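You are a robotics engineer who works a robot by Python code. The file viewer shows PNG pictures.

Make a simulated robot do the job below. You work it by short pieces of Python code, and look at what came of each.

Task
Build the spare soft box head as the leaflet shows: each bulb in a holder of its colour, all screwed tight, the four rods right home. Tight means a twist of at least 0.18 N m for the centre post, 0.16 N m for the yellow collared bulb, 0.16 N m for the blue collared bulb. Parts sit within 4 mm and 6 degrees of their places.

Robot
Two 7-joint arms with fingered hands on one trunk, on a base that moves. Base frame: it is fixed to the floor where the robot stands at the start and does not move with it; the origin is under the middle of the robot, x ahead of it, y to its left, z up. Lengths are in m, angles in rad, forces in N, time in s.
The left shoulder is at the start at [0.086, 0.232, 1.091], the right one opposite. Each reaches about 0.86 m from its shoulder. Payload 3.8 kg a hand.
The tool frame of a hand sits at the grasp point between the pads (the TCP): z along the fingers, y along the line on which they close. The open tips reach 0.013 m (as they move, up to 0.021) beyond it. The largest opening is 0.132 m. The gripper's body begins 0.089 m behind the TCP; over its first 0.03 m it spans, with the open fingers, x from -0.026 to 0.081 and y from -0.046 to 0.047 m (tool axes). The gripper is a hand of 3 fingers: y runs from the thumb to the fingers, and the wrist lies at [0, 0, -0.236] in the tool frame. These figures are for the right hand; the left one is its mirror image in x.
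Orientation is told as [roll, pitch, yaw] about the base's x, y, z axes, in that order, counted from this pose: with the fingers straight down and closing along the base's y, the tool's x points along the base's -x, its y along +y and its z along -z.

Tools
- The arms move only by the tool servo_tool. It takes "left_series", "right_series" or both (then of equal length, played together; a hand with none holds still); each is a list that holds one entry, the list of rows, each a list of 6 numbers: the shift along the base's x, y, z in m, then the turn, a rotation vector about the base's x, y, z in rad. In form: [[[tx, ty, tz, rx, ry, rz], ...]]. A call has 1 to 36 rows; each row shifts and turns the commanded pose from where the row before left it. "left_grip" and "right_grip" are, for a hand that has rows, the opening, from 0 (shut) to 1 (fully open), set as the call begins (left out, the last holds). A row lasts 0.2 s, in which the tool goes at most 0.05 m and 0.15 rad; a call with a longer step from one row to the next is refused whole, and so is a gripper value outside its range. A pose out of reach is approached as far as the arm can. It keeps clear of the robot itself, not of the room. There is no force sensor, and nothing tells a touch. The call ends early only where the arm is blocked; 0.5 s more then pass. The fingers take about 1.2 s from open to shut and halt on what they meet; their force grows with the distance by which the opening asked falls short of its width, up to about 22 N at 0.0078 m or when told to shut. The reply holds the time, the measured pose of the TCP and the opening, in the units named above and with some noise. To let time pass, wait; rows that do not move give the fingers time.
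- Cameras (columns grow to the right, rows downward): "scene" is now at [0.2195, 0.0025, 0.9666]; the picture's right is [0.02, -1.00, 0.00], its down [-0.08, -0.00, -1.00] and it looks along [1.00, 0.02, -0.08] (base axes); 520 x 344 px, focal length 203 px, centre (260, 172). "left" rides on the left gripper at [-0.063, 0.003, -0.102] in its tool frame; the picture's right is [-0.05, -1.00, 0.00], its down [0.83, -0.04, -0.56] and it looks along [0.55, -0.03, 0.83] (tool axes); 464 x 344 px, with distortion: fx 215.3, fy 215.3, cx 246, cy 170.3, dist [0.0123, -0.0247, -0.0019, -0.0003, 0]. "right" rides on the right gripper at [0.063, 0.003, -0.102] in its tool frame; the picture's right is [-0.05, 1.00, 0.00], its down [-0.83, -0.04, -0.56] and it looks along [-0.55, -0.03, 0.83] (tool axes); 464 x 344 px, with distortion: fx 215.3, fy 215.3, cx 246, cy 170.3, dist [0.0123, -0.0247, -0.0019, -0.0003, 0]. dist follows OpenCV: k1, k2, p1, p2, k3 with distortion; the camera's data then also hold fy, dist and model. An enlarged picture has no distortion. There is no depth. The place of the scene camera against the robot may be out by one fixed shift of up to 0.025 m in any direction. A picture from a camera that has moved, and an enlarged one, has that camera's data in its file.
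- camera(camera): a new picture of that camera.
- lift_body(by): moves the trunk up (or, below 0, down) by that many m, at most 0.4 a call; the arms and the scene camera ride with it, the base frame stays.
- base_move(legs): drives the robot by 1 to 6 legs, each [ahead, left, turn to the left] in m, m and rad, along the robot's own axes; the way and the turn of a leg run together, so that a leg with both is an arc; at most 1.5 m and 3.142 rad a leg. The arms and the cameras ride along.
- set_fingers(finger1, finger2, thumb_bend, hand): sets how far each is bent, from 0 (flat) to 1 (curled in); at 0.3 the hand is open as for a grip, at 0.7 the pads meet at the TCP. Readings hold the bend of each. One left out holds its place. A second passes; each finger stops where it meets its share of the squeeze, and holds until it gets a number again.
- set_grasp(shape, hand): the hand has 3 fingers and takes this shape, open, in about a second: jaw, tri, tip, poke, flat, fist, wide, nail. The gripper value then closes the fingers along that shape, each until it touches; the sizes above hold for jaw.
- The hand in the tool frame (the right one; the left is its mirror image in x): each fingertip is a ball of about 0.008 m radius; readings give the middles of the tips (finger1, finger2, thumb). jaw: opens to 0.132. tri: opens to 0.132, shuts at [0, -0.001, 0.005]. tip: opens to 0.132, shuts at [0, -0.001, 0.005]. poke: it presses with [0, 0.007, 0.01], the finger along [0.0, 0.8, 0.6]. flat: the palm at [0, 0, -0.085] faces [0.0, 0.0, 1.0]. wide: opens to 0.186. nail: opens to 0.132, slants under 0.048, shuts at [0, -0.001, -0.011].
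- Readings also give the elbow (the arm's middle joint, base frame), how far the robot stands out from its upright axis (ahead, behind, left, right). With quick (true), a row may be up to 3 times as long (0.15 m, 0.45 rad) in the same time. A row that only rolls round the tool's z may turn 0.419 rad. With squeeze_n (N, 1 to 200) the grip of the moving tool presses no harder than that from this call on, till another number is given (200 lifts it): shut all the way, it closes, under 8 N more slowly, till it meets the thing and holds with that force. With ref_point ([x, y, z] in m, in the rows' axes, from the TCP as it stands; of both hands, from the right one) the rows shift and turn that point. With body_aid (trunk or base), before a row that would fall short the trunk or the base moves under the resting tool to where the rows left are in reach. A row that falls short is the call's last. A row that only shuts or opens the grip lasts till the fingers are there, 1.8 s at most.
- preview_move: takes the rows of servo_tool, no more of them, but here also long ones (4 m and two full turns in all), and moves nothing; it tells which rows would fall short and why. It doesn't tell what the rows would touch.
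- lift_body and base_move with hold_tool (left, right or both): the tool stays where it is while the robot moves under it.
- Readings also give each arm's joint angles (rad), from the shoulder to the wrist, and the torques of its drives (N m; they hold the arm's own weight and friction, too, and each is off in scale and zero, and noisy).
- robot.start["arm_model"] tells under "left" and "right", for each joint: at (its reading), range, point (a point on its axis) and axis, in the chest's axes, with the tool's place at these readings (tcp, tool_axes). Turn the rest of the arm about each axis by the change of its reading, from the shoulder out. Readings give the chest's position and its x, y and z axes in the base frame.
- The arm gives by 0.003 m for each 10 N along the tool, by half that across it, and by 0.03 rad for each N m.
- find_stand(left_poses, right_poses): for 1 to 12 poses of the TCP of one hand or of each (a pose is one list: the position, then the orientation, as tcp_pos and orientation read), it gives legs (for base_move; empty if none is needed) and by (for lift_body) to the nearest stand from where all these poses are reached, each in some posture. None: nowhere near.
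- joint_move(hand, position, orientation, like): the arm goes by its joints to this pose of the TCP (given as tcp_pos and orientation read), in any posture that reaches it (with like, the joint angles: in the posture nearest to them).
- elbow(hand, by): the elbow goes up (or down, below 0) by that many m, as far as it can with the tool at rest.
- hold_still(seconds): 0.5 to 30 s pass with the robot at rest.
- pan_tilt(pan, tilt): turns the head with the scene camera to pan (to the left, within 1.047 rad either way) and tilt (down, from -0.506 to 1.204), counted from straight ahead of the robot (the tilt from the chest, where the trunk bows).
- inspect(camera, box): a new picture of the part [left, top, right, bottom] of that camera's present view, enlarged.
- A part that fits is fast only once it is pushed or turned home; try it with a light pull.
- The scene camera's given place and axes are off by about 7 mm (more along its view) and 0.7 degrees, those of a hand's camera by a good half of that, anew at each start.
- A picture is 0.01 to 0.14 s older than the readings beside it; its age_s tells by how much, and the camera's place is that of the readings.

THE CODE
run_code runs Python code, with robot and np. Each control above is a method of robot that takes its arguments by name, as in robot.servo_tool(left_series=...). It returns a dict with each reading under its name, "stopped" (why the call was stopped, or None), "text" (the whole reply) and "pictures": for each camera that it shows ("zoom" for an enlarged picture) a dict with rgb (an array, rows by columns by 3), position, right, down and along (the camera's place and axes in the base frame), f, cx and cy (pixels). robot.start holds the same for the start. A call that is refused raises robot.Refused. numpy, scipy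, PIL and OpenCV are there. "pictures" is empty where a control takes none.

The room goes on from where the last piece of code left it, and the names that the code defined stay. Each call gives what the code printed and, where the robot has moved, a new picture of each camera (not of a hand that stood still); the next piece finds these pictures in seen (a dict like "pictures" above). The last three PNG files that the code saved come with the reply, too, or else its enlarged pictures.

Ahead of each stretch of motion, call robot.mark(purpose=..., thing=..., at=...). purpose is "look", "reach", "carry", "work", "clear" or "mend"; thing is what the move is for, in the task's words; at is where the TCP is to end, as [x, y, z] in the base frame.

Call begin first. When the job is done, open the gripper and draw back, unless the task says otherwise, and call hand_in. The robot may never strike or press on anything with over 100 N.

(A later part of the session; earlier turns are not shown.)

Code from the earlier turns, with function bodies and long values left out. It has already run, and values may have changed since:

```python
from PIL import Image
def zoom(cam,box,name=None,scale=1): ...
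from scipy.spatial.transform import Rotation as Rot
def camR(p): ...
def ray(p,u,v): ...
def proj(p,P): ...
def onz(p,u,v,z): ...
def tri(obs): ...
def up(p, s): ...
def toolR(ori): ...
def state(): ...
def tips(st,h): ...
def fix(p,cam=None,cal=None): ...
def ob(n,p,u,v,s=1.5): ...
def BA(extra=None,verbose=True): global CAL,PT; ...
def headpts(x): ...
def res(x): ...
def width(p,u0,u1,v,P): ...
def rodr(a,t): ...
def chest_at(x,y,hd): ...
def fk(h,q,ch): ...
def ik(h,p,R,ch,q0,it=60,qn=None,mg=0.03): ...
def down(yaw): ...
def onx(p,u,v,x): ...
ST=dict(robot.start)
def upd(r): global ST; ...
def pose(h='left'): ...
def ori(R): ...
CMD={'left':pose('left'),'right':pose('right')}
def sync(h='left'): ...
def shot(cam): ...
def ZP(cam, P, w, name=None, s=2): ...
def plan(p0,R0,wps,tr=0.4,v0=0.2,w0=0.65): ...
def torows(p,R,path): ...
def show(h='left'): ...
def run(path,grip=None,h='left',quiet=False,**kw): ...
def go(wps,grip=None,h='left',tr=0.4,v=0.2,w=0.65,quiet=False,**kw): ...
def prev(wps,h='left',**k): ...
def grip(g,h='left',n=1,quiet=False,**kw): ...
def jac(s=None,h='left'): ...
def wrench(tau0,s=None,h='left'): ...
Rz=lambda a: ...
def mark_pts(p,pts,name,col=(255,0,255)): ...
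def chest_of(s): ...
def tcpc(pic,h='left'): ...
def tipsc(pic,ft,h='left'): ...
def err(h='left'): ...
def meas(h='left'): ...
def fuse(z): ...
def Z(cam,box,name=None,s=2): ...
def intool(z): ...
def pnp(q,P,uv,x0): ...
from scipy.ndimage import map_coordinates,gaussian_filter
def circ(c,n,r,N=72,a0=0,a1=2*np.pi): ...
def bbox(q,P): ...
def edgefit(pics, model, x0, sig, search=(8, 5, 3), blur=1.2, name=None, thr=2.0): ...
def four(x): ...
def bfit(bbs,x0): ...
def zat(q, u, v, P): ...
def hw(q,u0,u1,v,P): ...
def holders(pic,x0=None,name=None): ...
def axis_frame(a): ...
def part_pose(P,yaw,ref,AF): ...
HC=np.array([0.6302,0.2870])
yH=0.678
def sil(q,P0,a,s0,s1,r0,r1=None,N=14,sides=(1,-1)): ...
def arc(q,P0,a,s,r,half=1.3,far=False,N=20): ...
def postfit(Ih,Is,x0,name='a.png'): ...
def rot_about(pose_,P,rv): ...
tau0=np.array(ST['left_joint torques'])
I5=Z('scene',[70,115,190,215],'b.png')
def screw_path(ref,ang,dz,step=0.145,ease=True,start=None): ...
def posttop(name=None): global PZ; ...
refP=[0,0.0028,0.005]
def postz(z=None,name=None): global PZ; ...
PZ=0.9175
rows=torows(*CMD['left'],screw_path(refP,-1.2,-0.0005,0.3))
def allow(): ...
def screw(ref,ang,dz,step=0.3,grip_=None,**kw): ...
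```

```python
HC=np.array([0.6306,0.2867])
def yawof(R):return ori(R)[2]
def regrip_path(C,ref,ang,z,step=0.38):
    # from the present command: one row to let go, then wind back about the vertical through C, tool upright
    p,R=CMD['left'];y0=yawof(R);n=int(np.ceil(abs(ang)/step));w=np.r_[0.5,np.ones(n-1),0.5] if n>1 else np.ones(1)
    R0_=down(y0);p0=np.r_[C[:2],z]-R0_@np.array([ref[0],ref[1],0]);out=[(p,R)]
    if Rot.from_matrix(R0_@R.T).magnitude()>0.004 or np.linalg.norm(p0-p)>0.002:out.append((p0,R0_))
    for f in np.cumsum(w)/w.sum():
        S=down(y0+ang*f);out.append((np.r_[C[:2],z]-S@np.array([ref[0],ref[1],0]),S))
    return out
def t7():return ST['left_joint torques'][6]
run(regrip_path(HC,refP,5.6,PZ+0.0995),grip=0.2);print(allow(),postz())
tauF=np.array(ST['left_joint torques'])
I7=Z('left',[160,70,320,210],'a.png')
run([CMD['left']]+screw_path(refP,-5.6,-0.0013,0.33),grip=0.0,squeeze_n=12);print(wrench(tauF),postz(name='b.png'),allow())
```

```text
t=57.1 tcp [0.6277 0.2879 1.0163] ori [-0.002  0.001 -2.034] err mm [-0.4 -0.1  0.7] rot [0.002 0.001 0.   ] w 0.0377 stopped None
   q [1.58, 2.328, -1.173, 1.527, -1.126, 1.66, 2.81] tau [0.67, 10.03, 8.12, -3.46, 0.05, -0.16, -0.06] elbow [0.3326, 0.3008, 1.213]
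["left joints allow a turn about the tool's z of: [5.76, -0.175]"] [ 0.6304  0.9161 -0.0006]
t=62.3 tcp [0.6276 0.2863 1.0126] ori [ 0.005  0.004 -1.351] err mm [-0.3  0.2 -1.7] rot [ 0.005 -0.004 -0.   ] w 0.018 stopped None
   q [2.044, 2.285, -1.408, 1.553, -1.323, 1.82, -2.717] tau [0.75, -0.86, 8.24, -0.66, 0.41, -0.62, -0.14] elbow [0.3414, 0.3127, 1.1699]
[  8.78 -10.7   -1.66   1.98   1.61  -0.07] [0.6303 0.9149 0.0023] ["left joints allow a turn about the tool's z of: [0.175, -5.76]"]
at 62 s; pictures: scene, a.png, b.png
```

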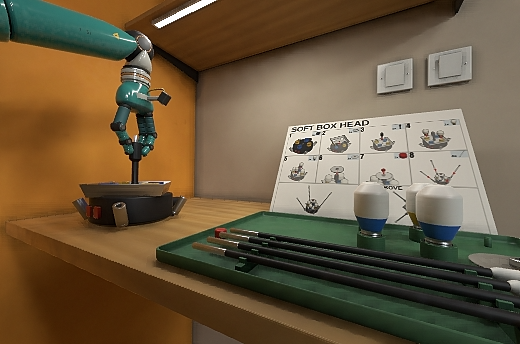

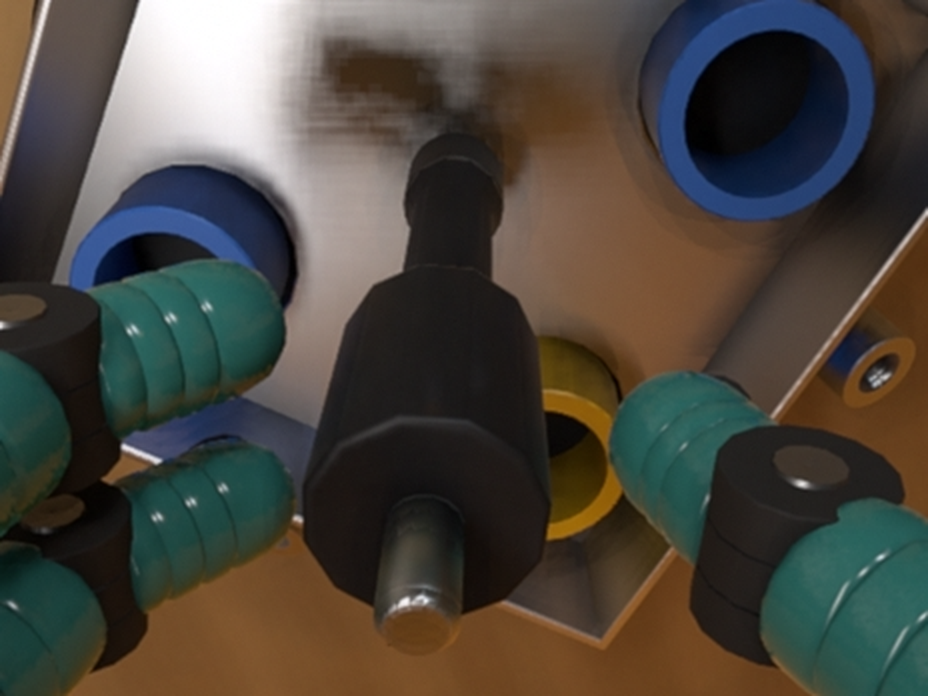

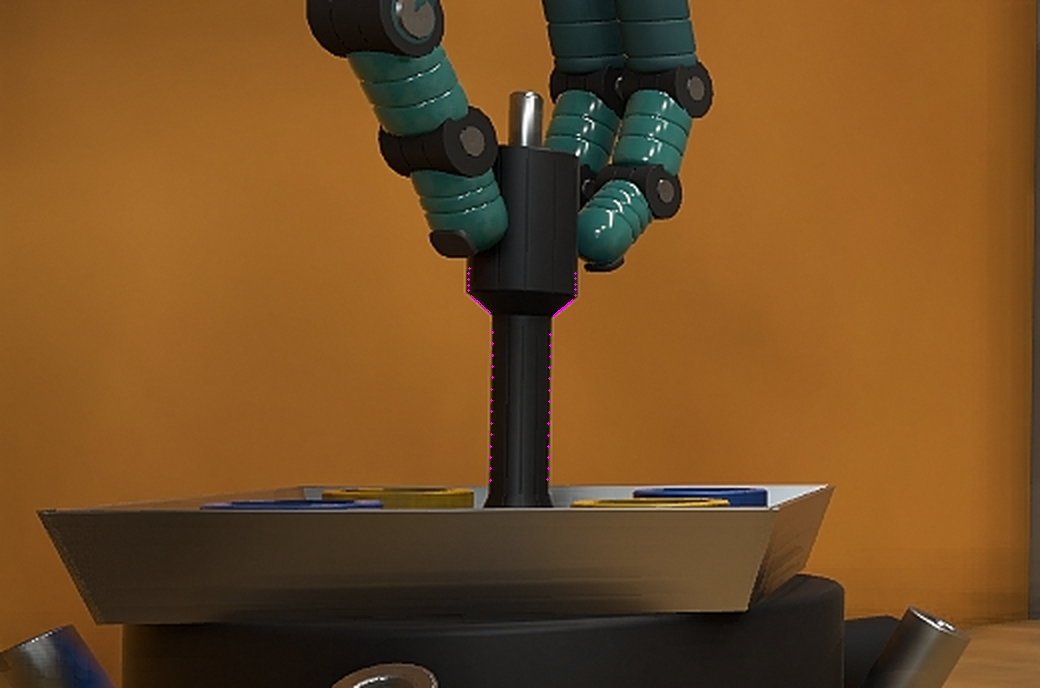

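```python
run(regrip_path(HC,refP,5.6,PZ+0.0995),grip=0.2,quiet=True);print('free t7',t7())
run([CMD['left']]+screw_path(refP,-5.6,-0.0012,0.33),grip=0.0,squeeze_n=12);print(postz(),allow())
I7=Z('left',[160,70,320,210],'a.png')
```

```text
free t7 -0.04
t=71.9 tcp [0.6277 0.2855 1.0123] ori [ 0.005  0.002 -1.354] err mm [-0.2 -0.6 -0.9] rot [ 0.003 -0.004 -0.003] w 0.0177 stopped None
   q [2.03, 2.286, -1.403, 1.555, -1.314, 1.813, -2.721] tau [0.28, 0.77, 7.4, -0.51, 0.23, -0.22, -0.06] elbow [0.341, 0.3161, 1.1687]
[ 0.6306  0.914  -0.0007] ["left joints allow a turn about the tool's z of: [0.175, -5.76]"]
at 72 s; pictures: scene, a.png
```

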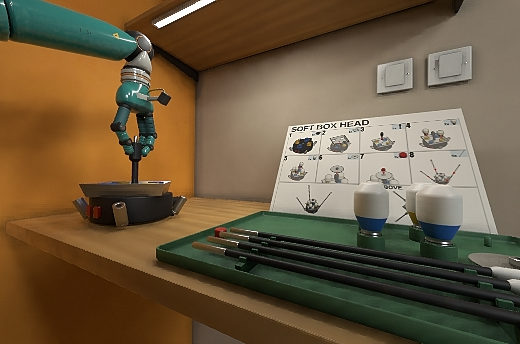

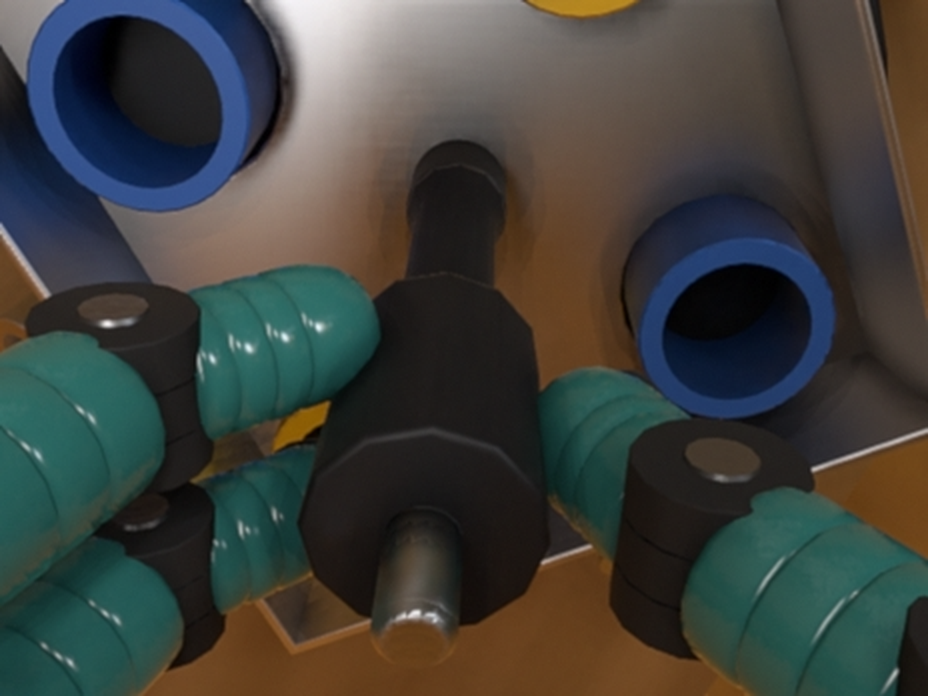

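```python
def stroke_parts(ref,parts,pitch,sq,lim=0.17,step=0.33,first=True):
    for i,a in enumerate(parts):
        path=screw_path(ref,-a,-pitch*a/(2*np.pi),step)
        if i==0 and first:run([CMD['left']]+path,grip=0.0,squeeze_n=sq,quiet=True)
        else:run(path,quiet=True)
        e,er=err();print('turned %.2f t7 %.2f yaw err %.3f'%(a,t7(),er[2]),'tau',ST['left_joint torques'],'w',ST['left_gripper_width'])
        if t7()+0.07<-lim:return True
    return False
run(regrip_path(HC,refP,5.6,PZ+0.1),grip=0.2,quiet=True);print('free t7',t7())
tight=stroke_parts(refP,[2.8,2.8],0.00125,12);print(tight,postz(),allow())
I7=Z('left',[160,70,320,210],'a.png')
```

```text
free t7 -0.1
turned 2.80 t7 -0.12 yaw err -0.005 tau [1.22, 3.63, 9.02, -3.02, -0.3, -0.94, -0.12] w 0.0182
turned 2.80 t7 -0.13 yaw err 0.001 tau [1.35, -0.44, 9.49, -1.27, 0.18, -1.21, -0.13] w 0.0181
False [0.6306 0.9128 0.0013] ["left joints allow a turn about the tool's z of: [0.175, -5.76]"]
at 82 s; pictures: scene, a.png
```

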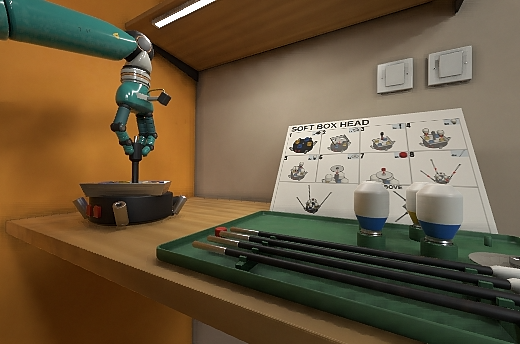

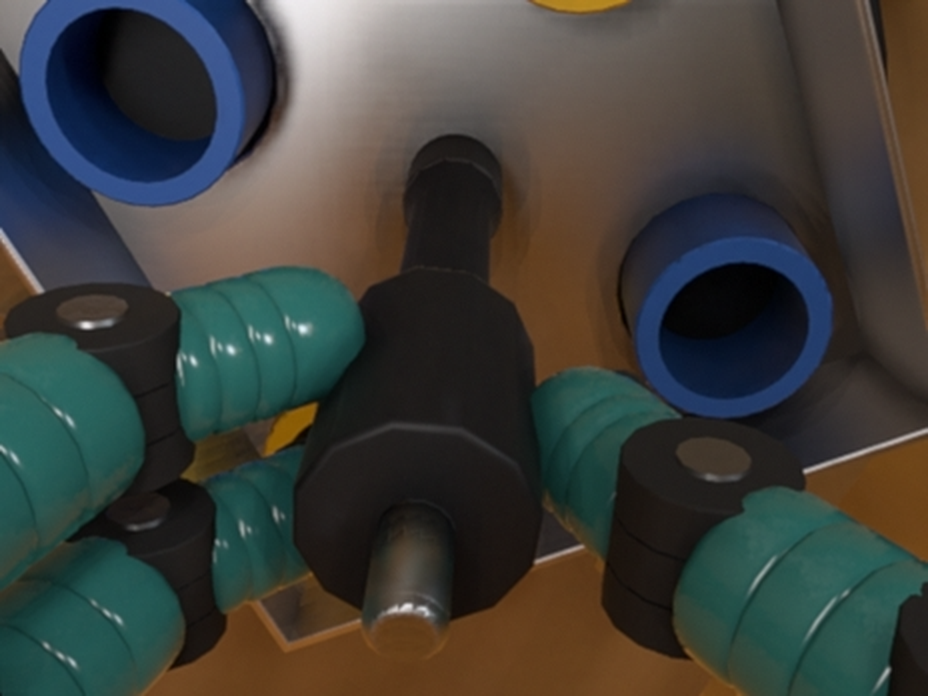

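```python
HCc=HC+[-0.0005,-0.0002]
run(regrip_path(HCc,refP,5.6,PZ+0.1),grip=0.2,quiet=True);print('free t7',t7())
tight=stroke_parts(refP,[1.4,1.4,1.4,1.4],0.00125,12,lim=0.14);print(tight,postz(),allow())
I7=Z('left',[160,70,320,210],'a.png')
```

```text
free t7 -0.12
turned 1.40 t7 -0.12 yaw err -0.007 tau [2.06, 5.02, 9.12, -2.86, 0.03, -0.79, -0.12] w 0.0171
turned 1.40 t7 -0.12 yaw err -0.002 tau [1.81, 1.94, 9.16, -0.59, 0.59, -0.6, -0.12] w 0.0175
turned 1.40 t7 -0.20 yaw err 0.001 tau [1.62, -0.27, 10.24, -0.4, 0.57, -0.68, -0.2] w 0.0171
turned 1.40 t7 -0.29 yaw err 0.002 tau [1.26, 0.71, 7.55, 0.69, 0.99, 1.27, -0.29] w 0.0169
True [ 0.6315  0.9113 -0.0028] ["left joints allow a turn about the tool's z of: [0.175, -5.76]"]
at 94 s; pictures: scene, a.png
```

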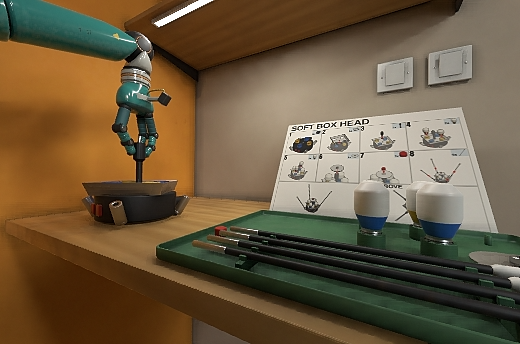

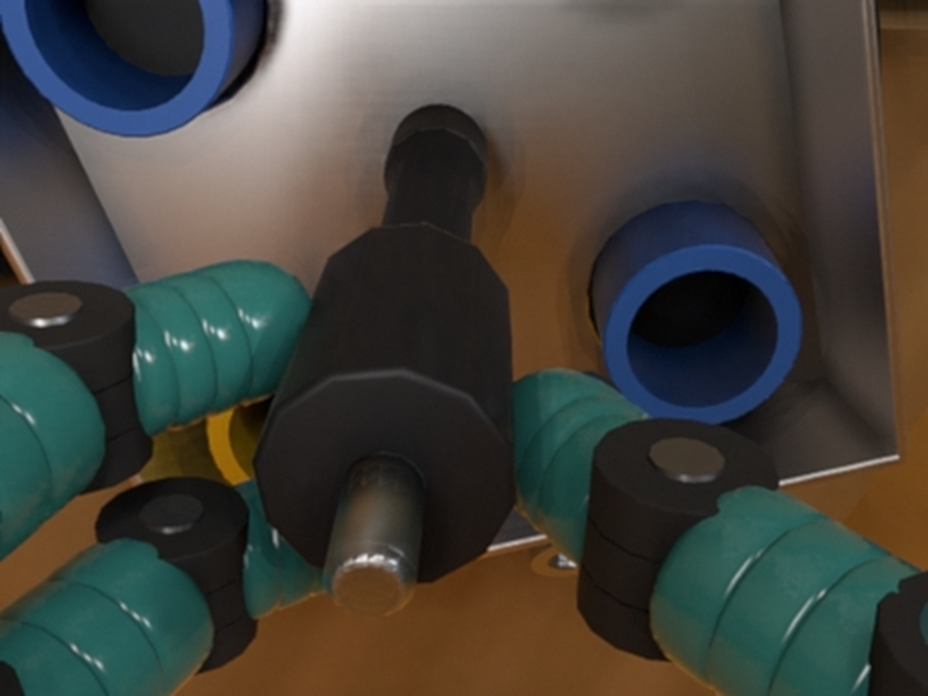

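```python
show();print(ST['left_fingertips'],ST['left_bend'])
I8=Z('left',[100,0,360,195])
for y0 in (0.55,0.6):
    xh,m=holders(I8,np.r_[HC+[0.005,-0.003],0.936,y0],'a.png');print(xh,m)
I9=Z('scene',[70,115,200,235],'b.png')
```

```text
t=94.0 tcp [0.6289 0.2873 1.0095] ori [ 0.007  0.    -1.349] err mm [ 1.5  1.4 -2.2] rot [ 0.002 -0.007  0.002] w 0.0169 stopped None
   q [2.03, 2.288, -1.405, 1.553, -1.312, 1.806, -2.719] tau [1.26, 0.71, 7.55, 0.69, 0.99, 1.27, -0.29] elbow [0.3408, 0.317, 1.1692]
[[-0.0115, 0.0222, 0.0065], [0.0124, 0.0117, 0.0043], [0.0003, -0.0132, 0.0028]] [0.61, 0.68, 0.66]
[0.6375 0.2817 0.9374 0.5476] 0.3396645776718733
[0.6346 0.2823 0.938  0.6034] 0.17869604902781702
at 94 s; pictures: a.png, b.png
```

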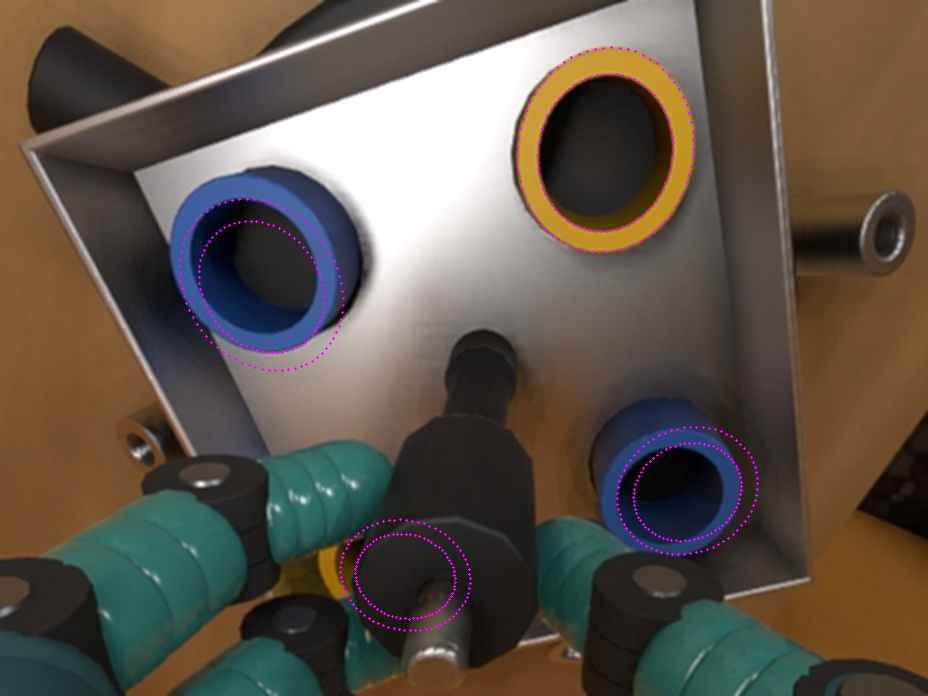

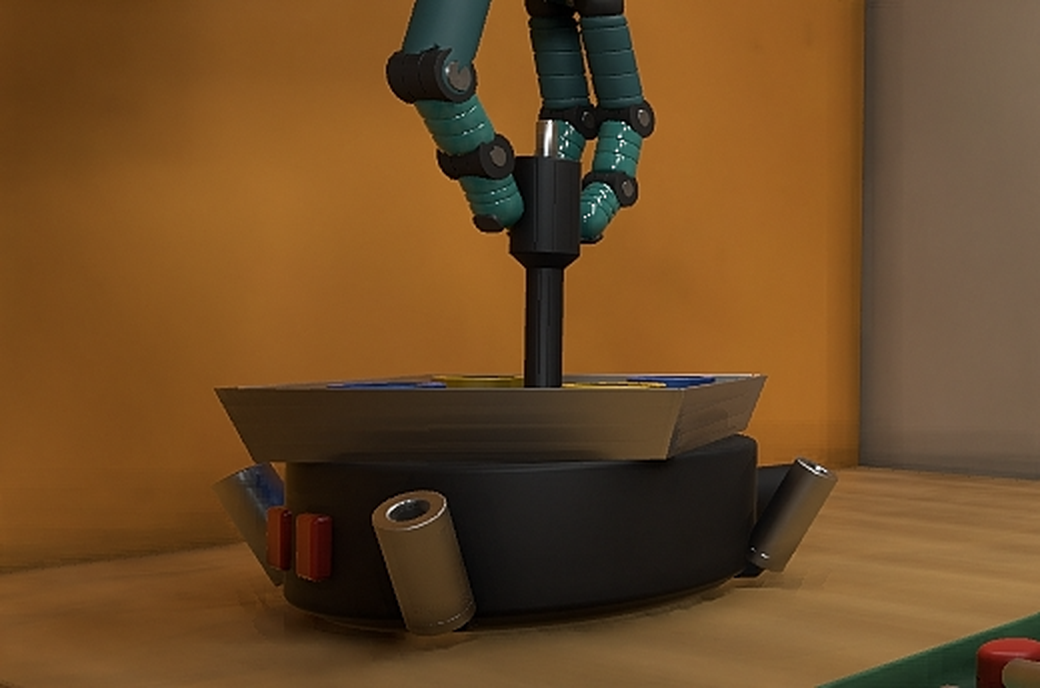

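```python
def holders(pic,x0=None,name=None,ks=(0,1,2,3),multi=False):
    q=fix(pic);x0=np.r_[HC,0.9368,yH] if x0 is None else np.array(x0,float)
    mod=lambda x,k:[circ(c,[0,0,1],r) for i,c in enumerate(four(np.r_[x[:4],0.055])) if i in ks for r in (0.0176,0.0135)]
    if multi:
        im=gaussian_filter(q['rgb'].astype(float),(2.5,2.5,0));gm=np.sqrt(sum(np.hypot(*np.gradient(im[...,c]))**2 for c in range(3)));gm=np.minimum(gm,4)
        best=(-1,None)
        for dx in np.arange(-.008,.0081,.001):
            for dy in np.arange(-.008,.0081,.001):
                for da in np.arange(-.14,.141,.02):
                    x=x0+[dx,dy,0,da];c=np.array(four(np.r_[x,0.055]))[list(ks)];P=(c[:,None]+RING[None]).reshape(-1,3);u=proj(q,P)
                    s=map_coordinates(gm,[u[:,1],u[:,0]],order=0).mean()
                    if s>best[0]:best=(s,x)
        x0=best[1]
    return edgefit([q],mod,x0,[.003,.003,.003,.03],search=(8,5,3),name=name)
RING=np.vstack([circ([0,0,0],[0,0,1],r,24) for r in(0.0176,0.0135)])
xh,m=holders(I8,np.r_[0.636,0.282,0.9368,0.55],'a.png',multi=True);print(xh,m)
```

```text
[0.6375 0.2817 0.9374 0.5476] 0.2864226494784615
at 94 s; pictures: a.png
```

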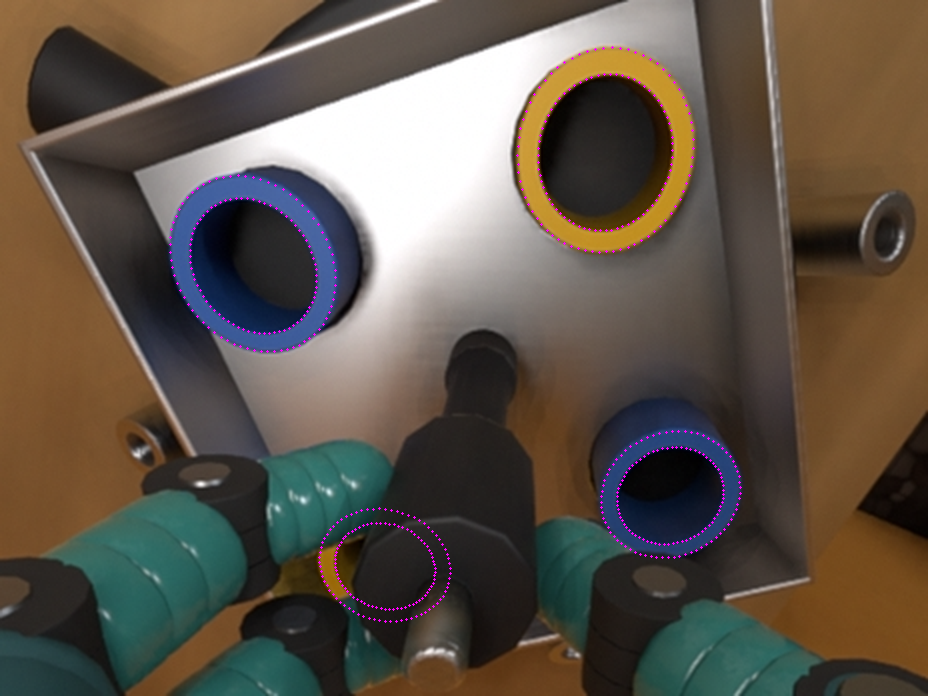

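```python
HC=np.array([0.637,0.2817]);yH=0.5476
run(regrip_path(HC,refP,1.1,1.0125),grip=0.24)
T0=[t7()];tauF=np.array(ST['left_joint torques'])
I8=Z('left',[100,0,360,195]);xh,m=holders(I8,name='a.png');print(xh,m)
q=intool(I8)
I9=Z('left',[160,70,320,210]);I10=Z('scene',[70,115,190,215])
xp2,m=postfit(I9,I10,np.r_[xh[:2],0.912,0,0],'b.png');print(xp2,m)
pm,Rm=meas();print('post in tool',(np.r_[xp2[:2]+0.1*xp2[3:5],1.007]-pm)@Rm)
```

```text
t=96.4 tcp [0.6361 0.2789 1.0107] ori [-0.003 -0.001 -0.251] err mm [-0.2 -0.1 -1.8] rot [-0.003 -0.    -0.   ] w 0.0439 stopped None
   q [1.983, 2.26, -1.375, 1.541, -1.293, 1.794, -1.606] tau [1.11, 2.55, 8.83, -1.41, 0.02, -0.17, -0.06] elbow [0.3477, 0.3128, 1.1717]
[0.6369 0.2815 0.9371 0.5449] 0.25982211876747574
[ 0.6372  0.2813  0.915   0.0047 -0.0015] 0.3496114534232131
post in tool [-0.0008  0.0027  0.003 ]
at 96 s; pictures: scene, left, a.png, b.png
```

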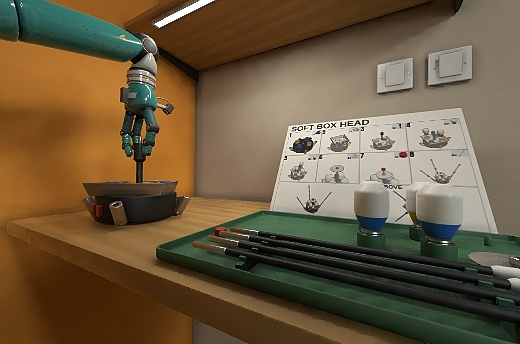

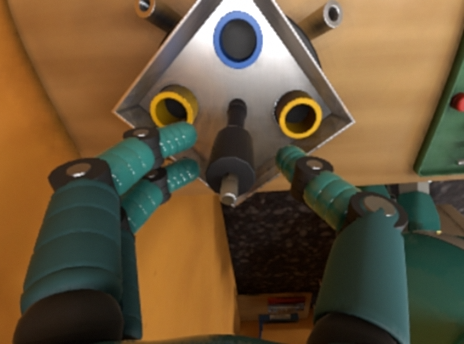

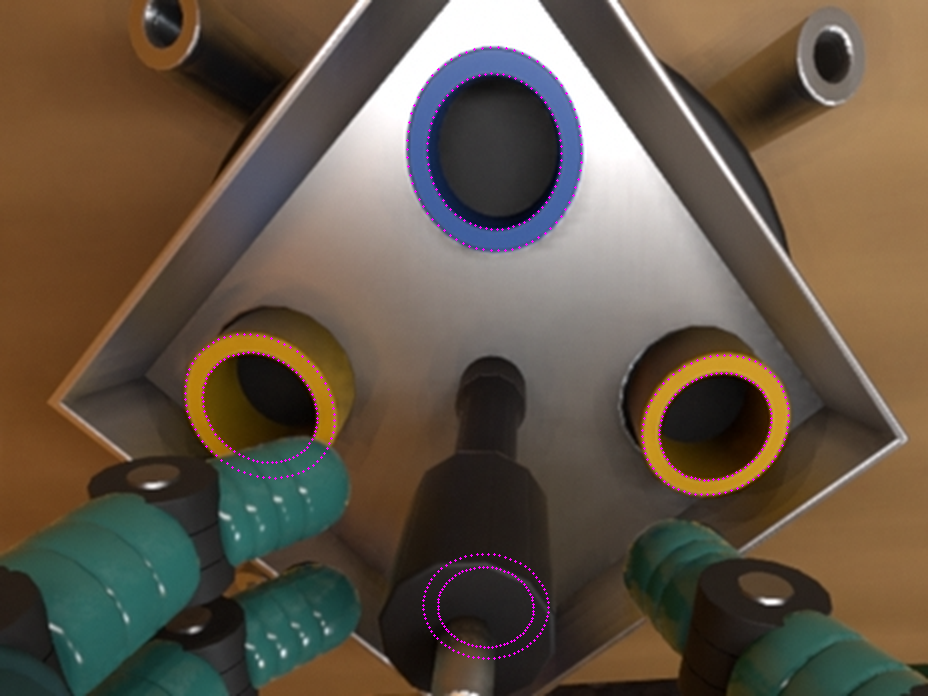

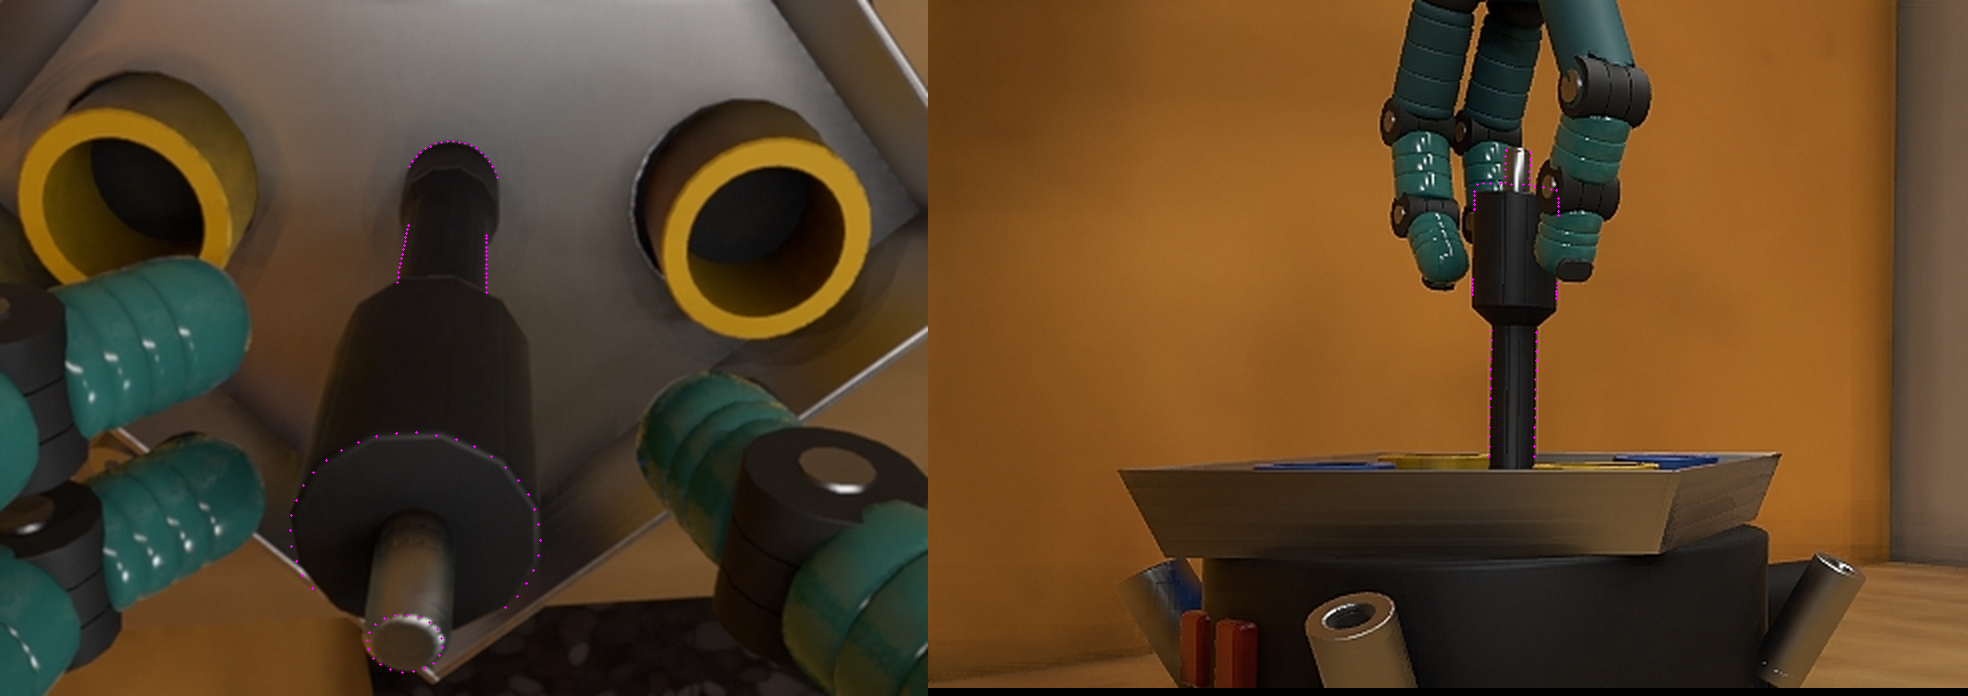

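```python
HC=xh[:2].copy();yH=xh[3]
p,R=CMD['left']
run([(p,R),(p+[0,0,-0.003],R)],grip=0.0,squeeze_n=200);print(wrench(tauF),ST['left_fingertips'])
ims=[]
def tstep(ref,a,box=[160,70,320,210]):
    run(screw_path(ref,-a,0,0.145),quiet=True);z=Z('left',box,None,1);ims.append(z['rgb'])
    e,er=err();print('turn %.2f t7 %.2f yawerr %.3f'%(a,t7(),er[2]),'W',wrench(tauF),'tips y',[t[1] for t in ST['left_fingertips']])
ims.append(Z('left',[160,70,320,210],None,1)['rgb'])
for i in range(3):
    tstep(refP,0.08)
    if t7()<-0.36:break
Image.fromarray(np.hstack(ims)).save('a.png')
print(holders(Z('left',[100,0,360,195])))
```

```text
t=98.3 tcp [0.6364 0.2784 1.0086] ori [ 0.001 -0.001 -0.252] err mm [ 0.1 -0.6 -0.9] rot [ 0.001 -0.001 -0.001] w 0.017 stopped None
   q [1.979, 2.262, -1.377, 1.545, -1.293, 1.789, -1.607] tau [0.45, 0.19, 6.71, -0.19, 0.41, -0.43, -0.04] elbow [0.3477, 0.3128, 1.1717]
[ 1.32 -2.84 -7.85  0.21  0.13  0.02] [[-0.0114, 0.0171, 0.0045], [0.0116, 0.0167, 0.0049], [-0.0003, -0.0163, 0.0044]]
turn 0.08 t7 -0.35 yawerr 0.003 W [ 0.7  -0.67 -6.96  0.03 -0.01 -0.29] tips y [0.0171, 0.0167, -0.0158]
turn 0.08 t7 -0.44 yawerr 0.013 W [ 1.22 -2.76 -5.95  0.12  0.3  -0.38] tips y [0.0171, 0.0167, -0.0158]
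(array([0.6372, 0.2814, 0.9374, 0.5423]), np.float64(0.26435697527447466))
at 99 s; pictures: scene, left, a.png
```

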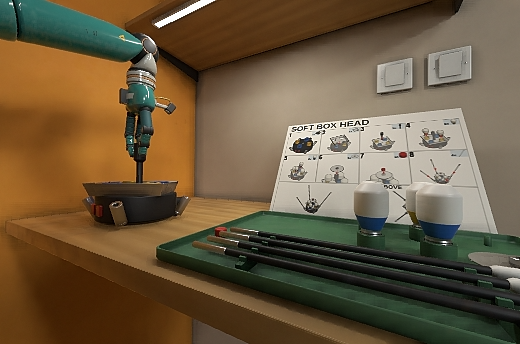

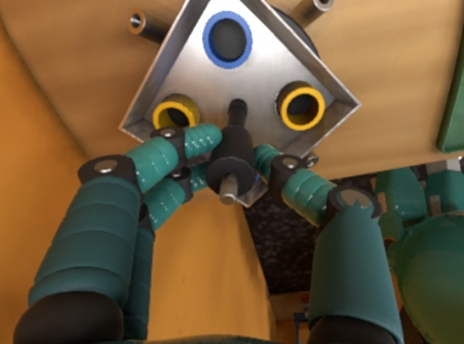

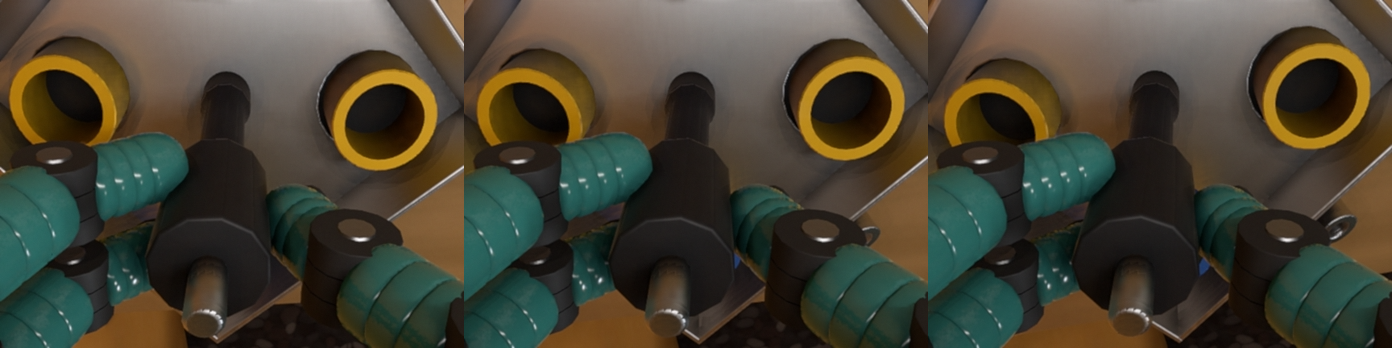

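```python
HC=np.array([0.6371,0.2815]);yH=0.5423
BP={'yL':np.array([0.6955,-0.2100]),'yR':np.array([0.686,-0.2865]),'bL':np.array([0.617,-0.200]),'bR':np.array([0.607,-0.277])}
p,R=CMD['left']
robot.mark(purpose='clear',thing='centre post',at=[float(p[0]),float(p[1]),1.065])
run([(p,R)],grip=0.34,quiet=True)
robot.mark(purpose='reach',thing='yellow collared bulb',at=[0.6955,-0.21,0.936])
go([(np.r_[p[:2],1.075],R),((0.66,0.1,1.06),down(np.radians(10))),(np.r_[BP['yL']+[0,0.02],1.0],down(np.radians(38))),(np.r_[BP['yL'],0.98],None,0.1)],v=0.24)
J1=Z('left',[90,20,370,230]);J2=Z('scene',[340,130,490,260])
PROF=[(0.002,0.0138),(0.010,0.0208),(0.014,0.0225),(0.038,0.0225),(0.048,0.0208),(0.063,0.0138)]
def bulb_lines(q,T,a,kind):
    # T top centre, a axis pointing down
    a=np.array(a,float)/np.linalg.norm(a);c=q['position']-T;el=np.arcsin(-(c@a)/np.linalg.norm(c))
    L=sil(q,T,a,0.015,0.037,0.0225,N=12)
    if kind=='side':L+=sil(q,T,a,0.003,0.009,0.0147,0.020,N=6)+sil(q,T,a,0.049,0.062,0.0203,0.0143,N=10)
    else:L+=[arc(q,T,a,0.0122,0.0223,1.1,far=True),arc(q,T,a,0.040,0.0224,1.1)]
    return L
def bulbfit(pics,kinds,x0,name=None,sig=(.004,.004,.003,.0001,.0001),search=(14,8,4)):
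    qs=[fix(p) for p in pics]
    return edgefit(qs,lambda x,k:bulb_lines(qs[k],x[:3],[-x[3],-x[4],-1],kinds[k]),x0,sig,search=search,name=name)
xb,m=bulbfit([J1],['top'],np.r_[BP['yL'],0.946,0,0],'a.png',sig=(.004,.004,.0002,.0001,.0001));print(xb,m)
Image.fromarray(J2['rgb']).save('b.png')
```

```text
t=104.3 tcp [ 0.697  -0.2109  0.9756] ori [0.003 0.002 0.661] err mm [ 1.5 -0.9 -4.4] rot [ 0.001  0.003 -0.002] w 0.0628 stopped None
   q [2.075, 1.127, -1.204, 1.435, -1.396, 1.784, 0.34] tau [18.91, 5.94, 8.72, -0.62, -0.11, -0.18, -0.07] elbow [0.5784, 0.0529, 1.1458]
[ 0.6934 -0.2098  0.946   0.      0.    ] 0.2440757086223392
at 104 s; pictures: scene, left, a.png, b.png
```

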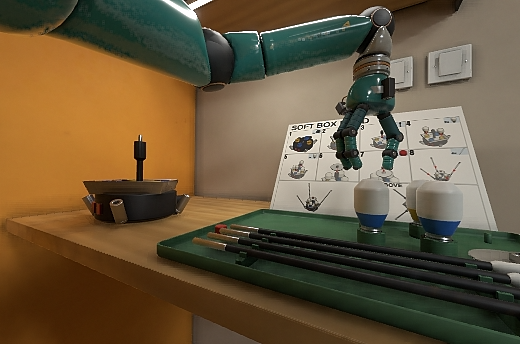

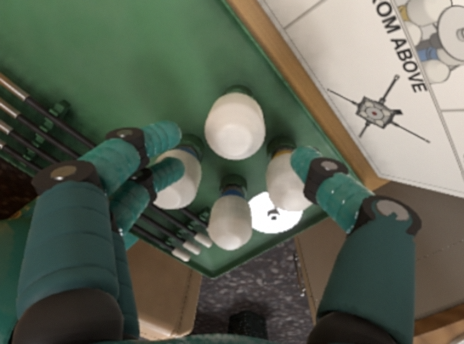

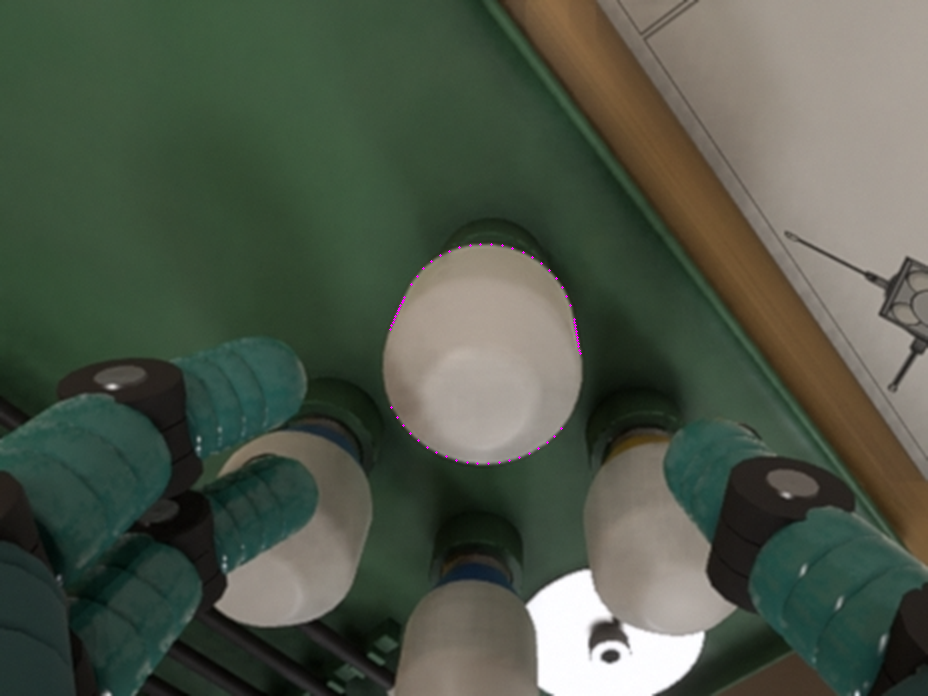

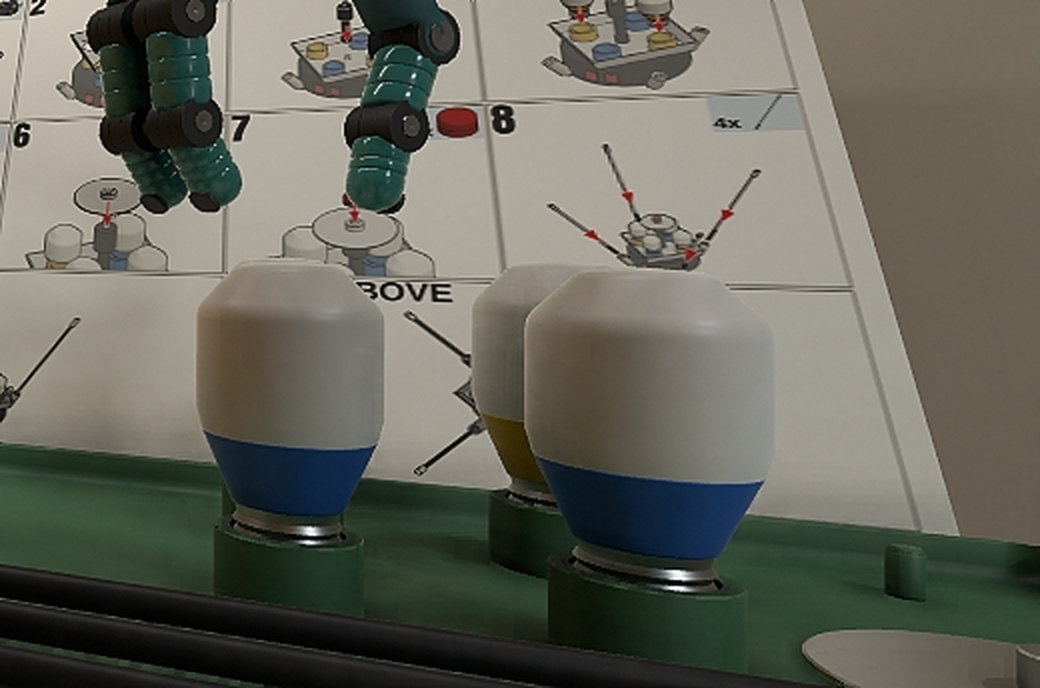

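```python
refB=np.array([0,0.0015,0.005])
p,R=CMD['left'];e,er=err();print(e,ST['chest position'])
tg=np.r_[xb[:2],0.936]-R@(refB*[1,1,0])-0.4*e
go([(tg,R)],grip=0.30,v=0.09)
J3=Z('left',[130,70,350,235]);xb,m=bulbfit([J3],['top'],np.r_[xb[:2],0.946,0,0],'a.png',sig=(.004,.004,.0002,.0001,.0001));pm,Rm=meas();print('bulb in tool',(xb[:3]-pm)@Rm,m)
```

```text
[ 0.0012 -0.0011 -0.0044] [0.1209, -0.1778, 1.0684]
t=105.8 tcp [ 0.6932 -0.2128  0.9337] ori [0.001 0.002 0.661] err mm [-0.6 -2.3 -4.1] rot [-0.     0.002 -0.002] w 0.0558 stopped None
   q [2.0, 1.138, -1.215, 1.499, -1.428, 1.707, 0.367] tau [18.87, 6.57, 8.91, -0.54, -0.07, -0.16, -0.05] elbow [0.5833, 0.0612, 1.1274]
bulb in tool [-0.0014  0.0015 -0.012 ] 0.2578163823278524
at 106 s; pictures: scene, left, a.png
```

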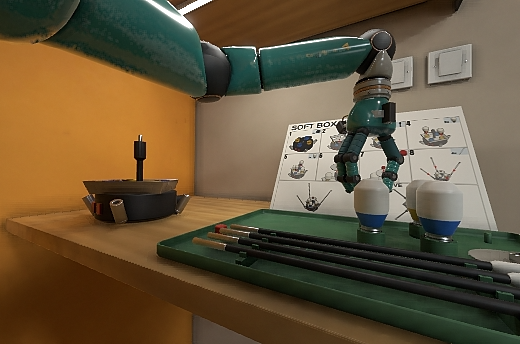

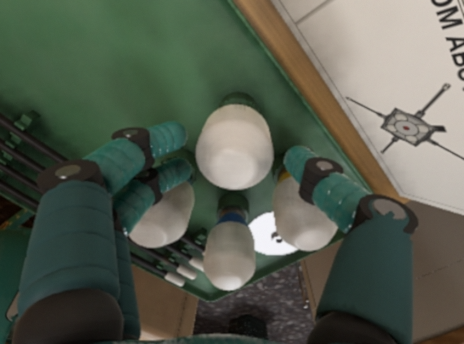

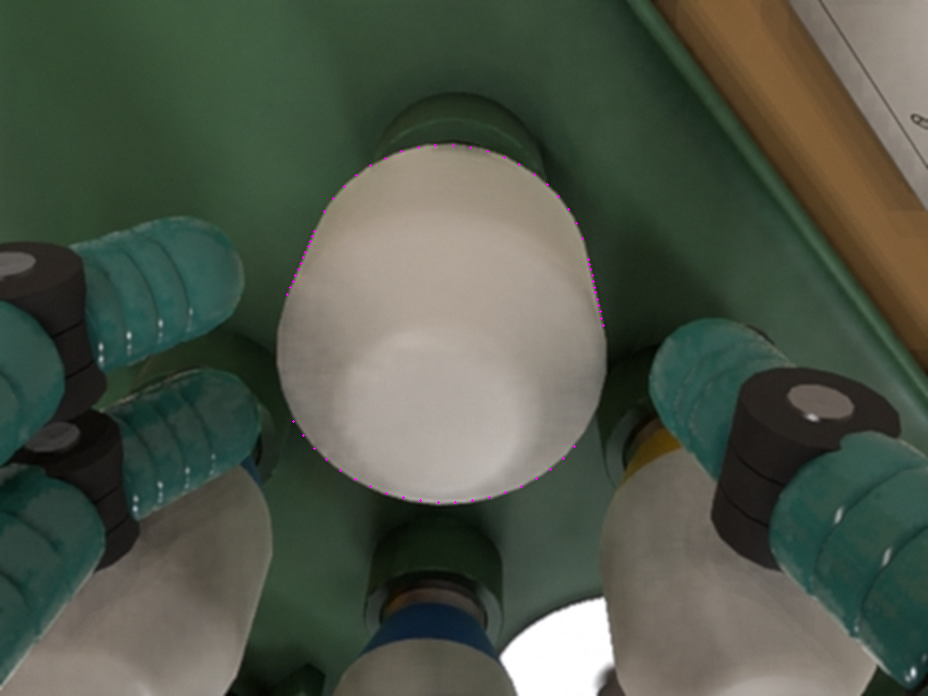

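```python
p,R=CMD['left'];p=p+R@np.array([-0.0012,0,0])
run([(p,R),(p,R)],grip=0.0,squeeze_n=7,quiet=True);print(ST['left_fingertips'])
robot.mark(purpose='carry',thing='yellow collared bulb',at=[0.650,0.335,0.995])
go([(p+[0,0,0.028],R,0.07),(p+[0,0.005,0.075],R,0.15)],grip=0.0,squeeze_n=14)
print(ST['left_fingertips'])
J4=Z('left',[130,70,350,235]);pm,Rm=meas();J5=ZP('scene',pm-[0,0,0.02],110)
xb,m=bulbfit([J4,J5],['top','side'],np.r_[pm[:2],pm[2]+0.012,0,0],'a.png',sig=(.004,.004,.003,.05,.05));print(xb,m,'top in tool',(xb[:3]-pm)@Rm,'axis',np.array([-xb[3],-xb[4],-1])@Rm)
Image.fromarray(J5['rgb']).save('b.png')
```

```text
[[-0.0118, 0.0273, 0.005], [0.0118, 0.0269, 0.0052], [0.0002, -0.0303, 0.0037]]
t=108.3 tcp [ 0.6943 -0.2074  1.0102] ori [0.001 0.002 0.661] err mm [-0.4 -2.6 -2.6] rot [-0.     0.002 -0.002] w 0.0382 stopped None
   q [2.15, 1.141, -1.213, 1.41, -1.356, 1.836, 0.33] tau [19.53, 4.4, 8.7, -1.72, -0.04, 0.01, -0.03] elbow [0.5727, 0.0553, 1.1621]
[[-0.0117, 0.0263, 0.0048], [0.0124, 0.026, 0.005], [0.0003, -0.0283, 0.004]]
[ 0.6937 -0.2069  1.0219 -0.0107 -0.0079] 0.6332930535238925 top in tool [ 0.0006  0.0005 -0.012 ] axis [-0.0141 -0.0014  1.    ]
at 108 s; pictures: scene, left, a.png, b.png
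```

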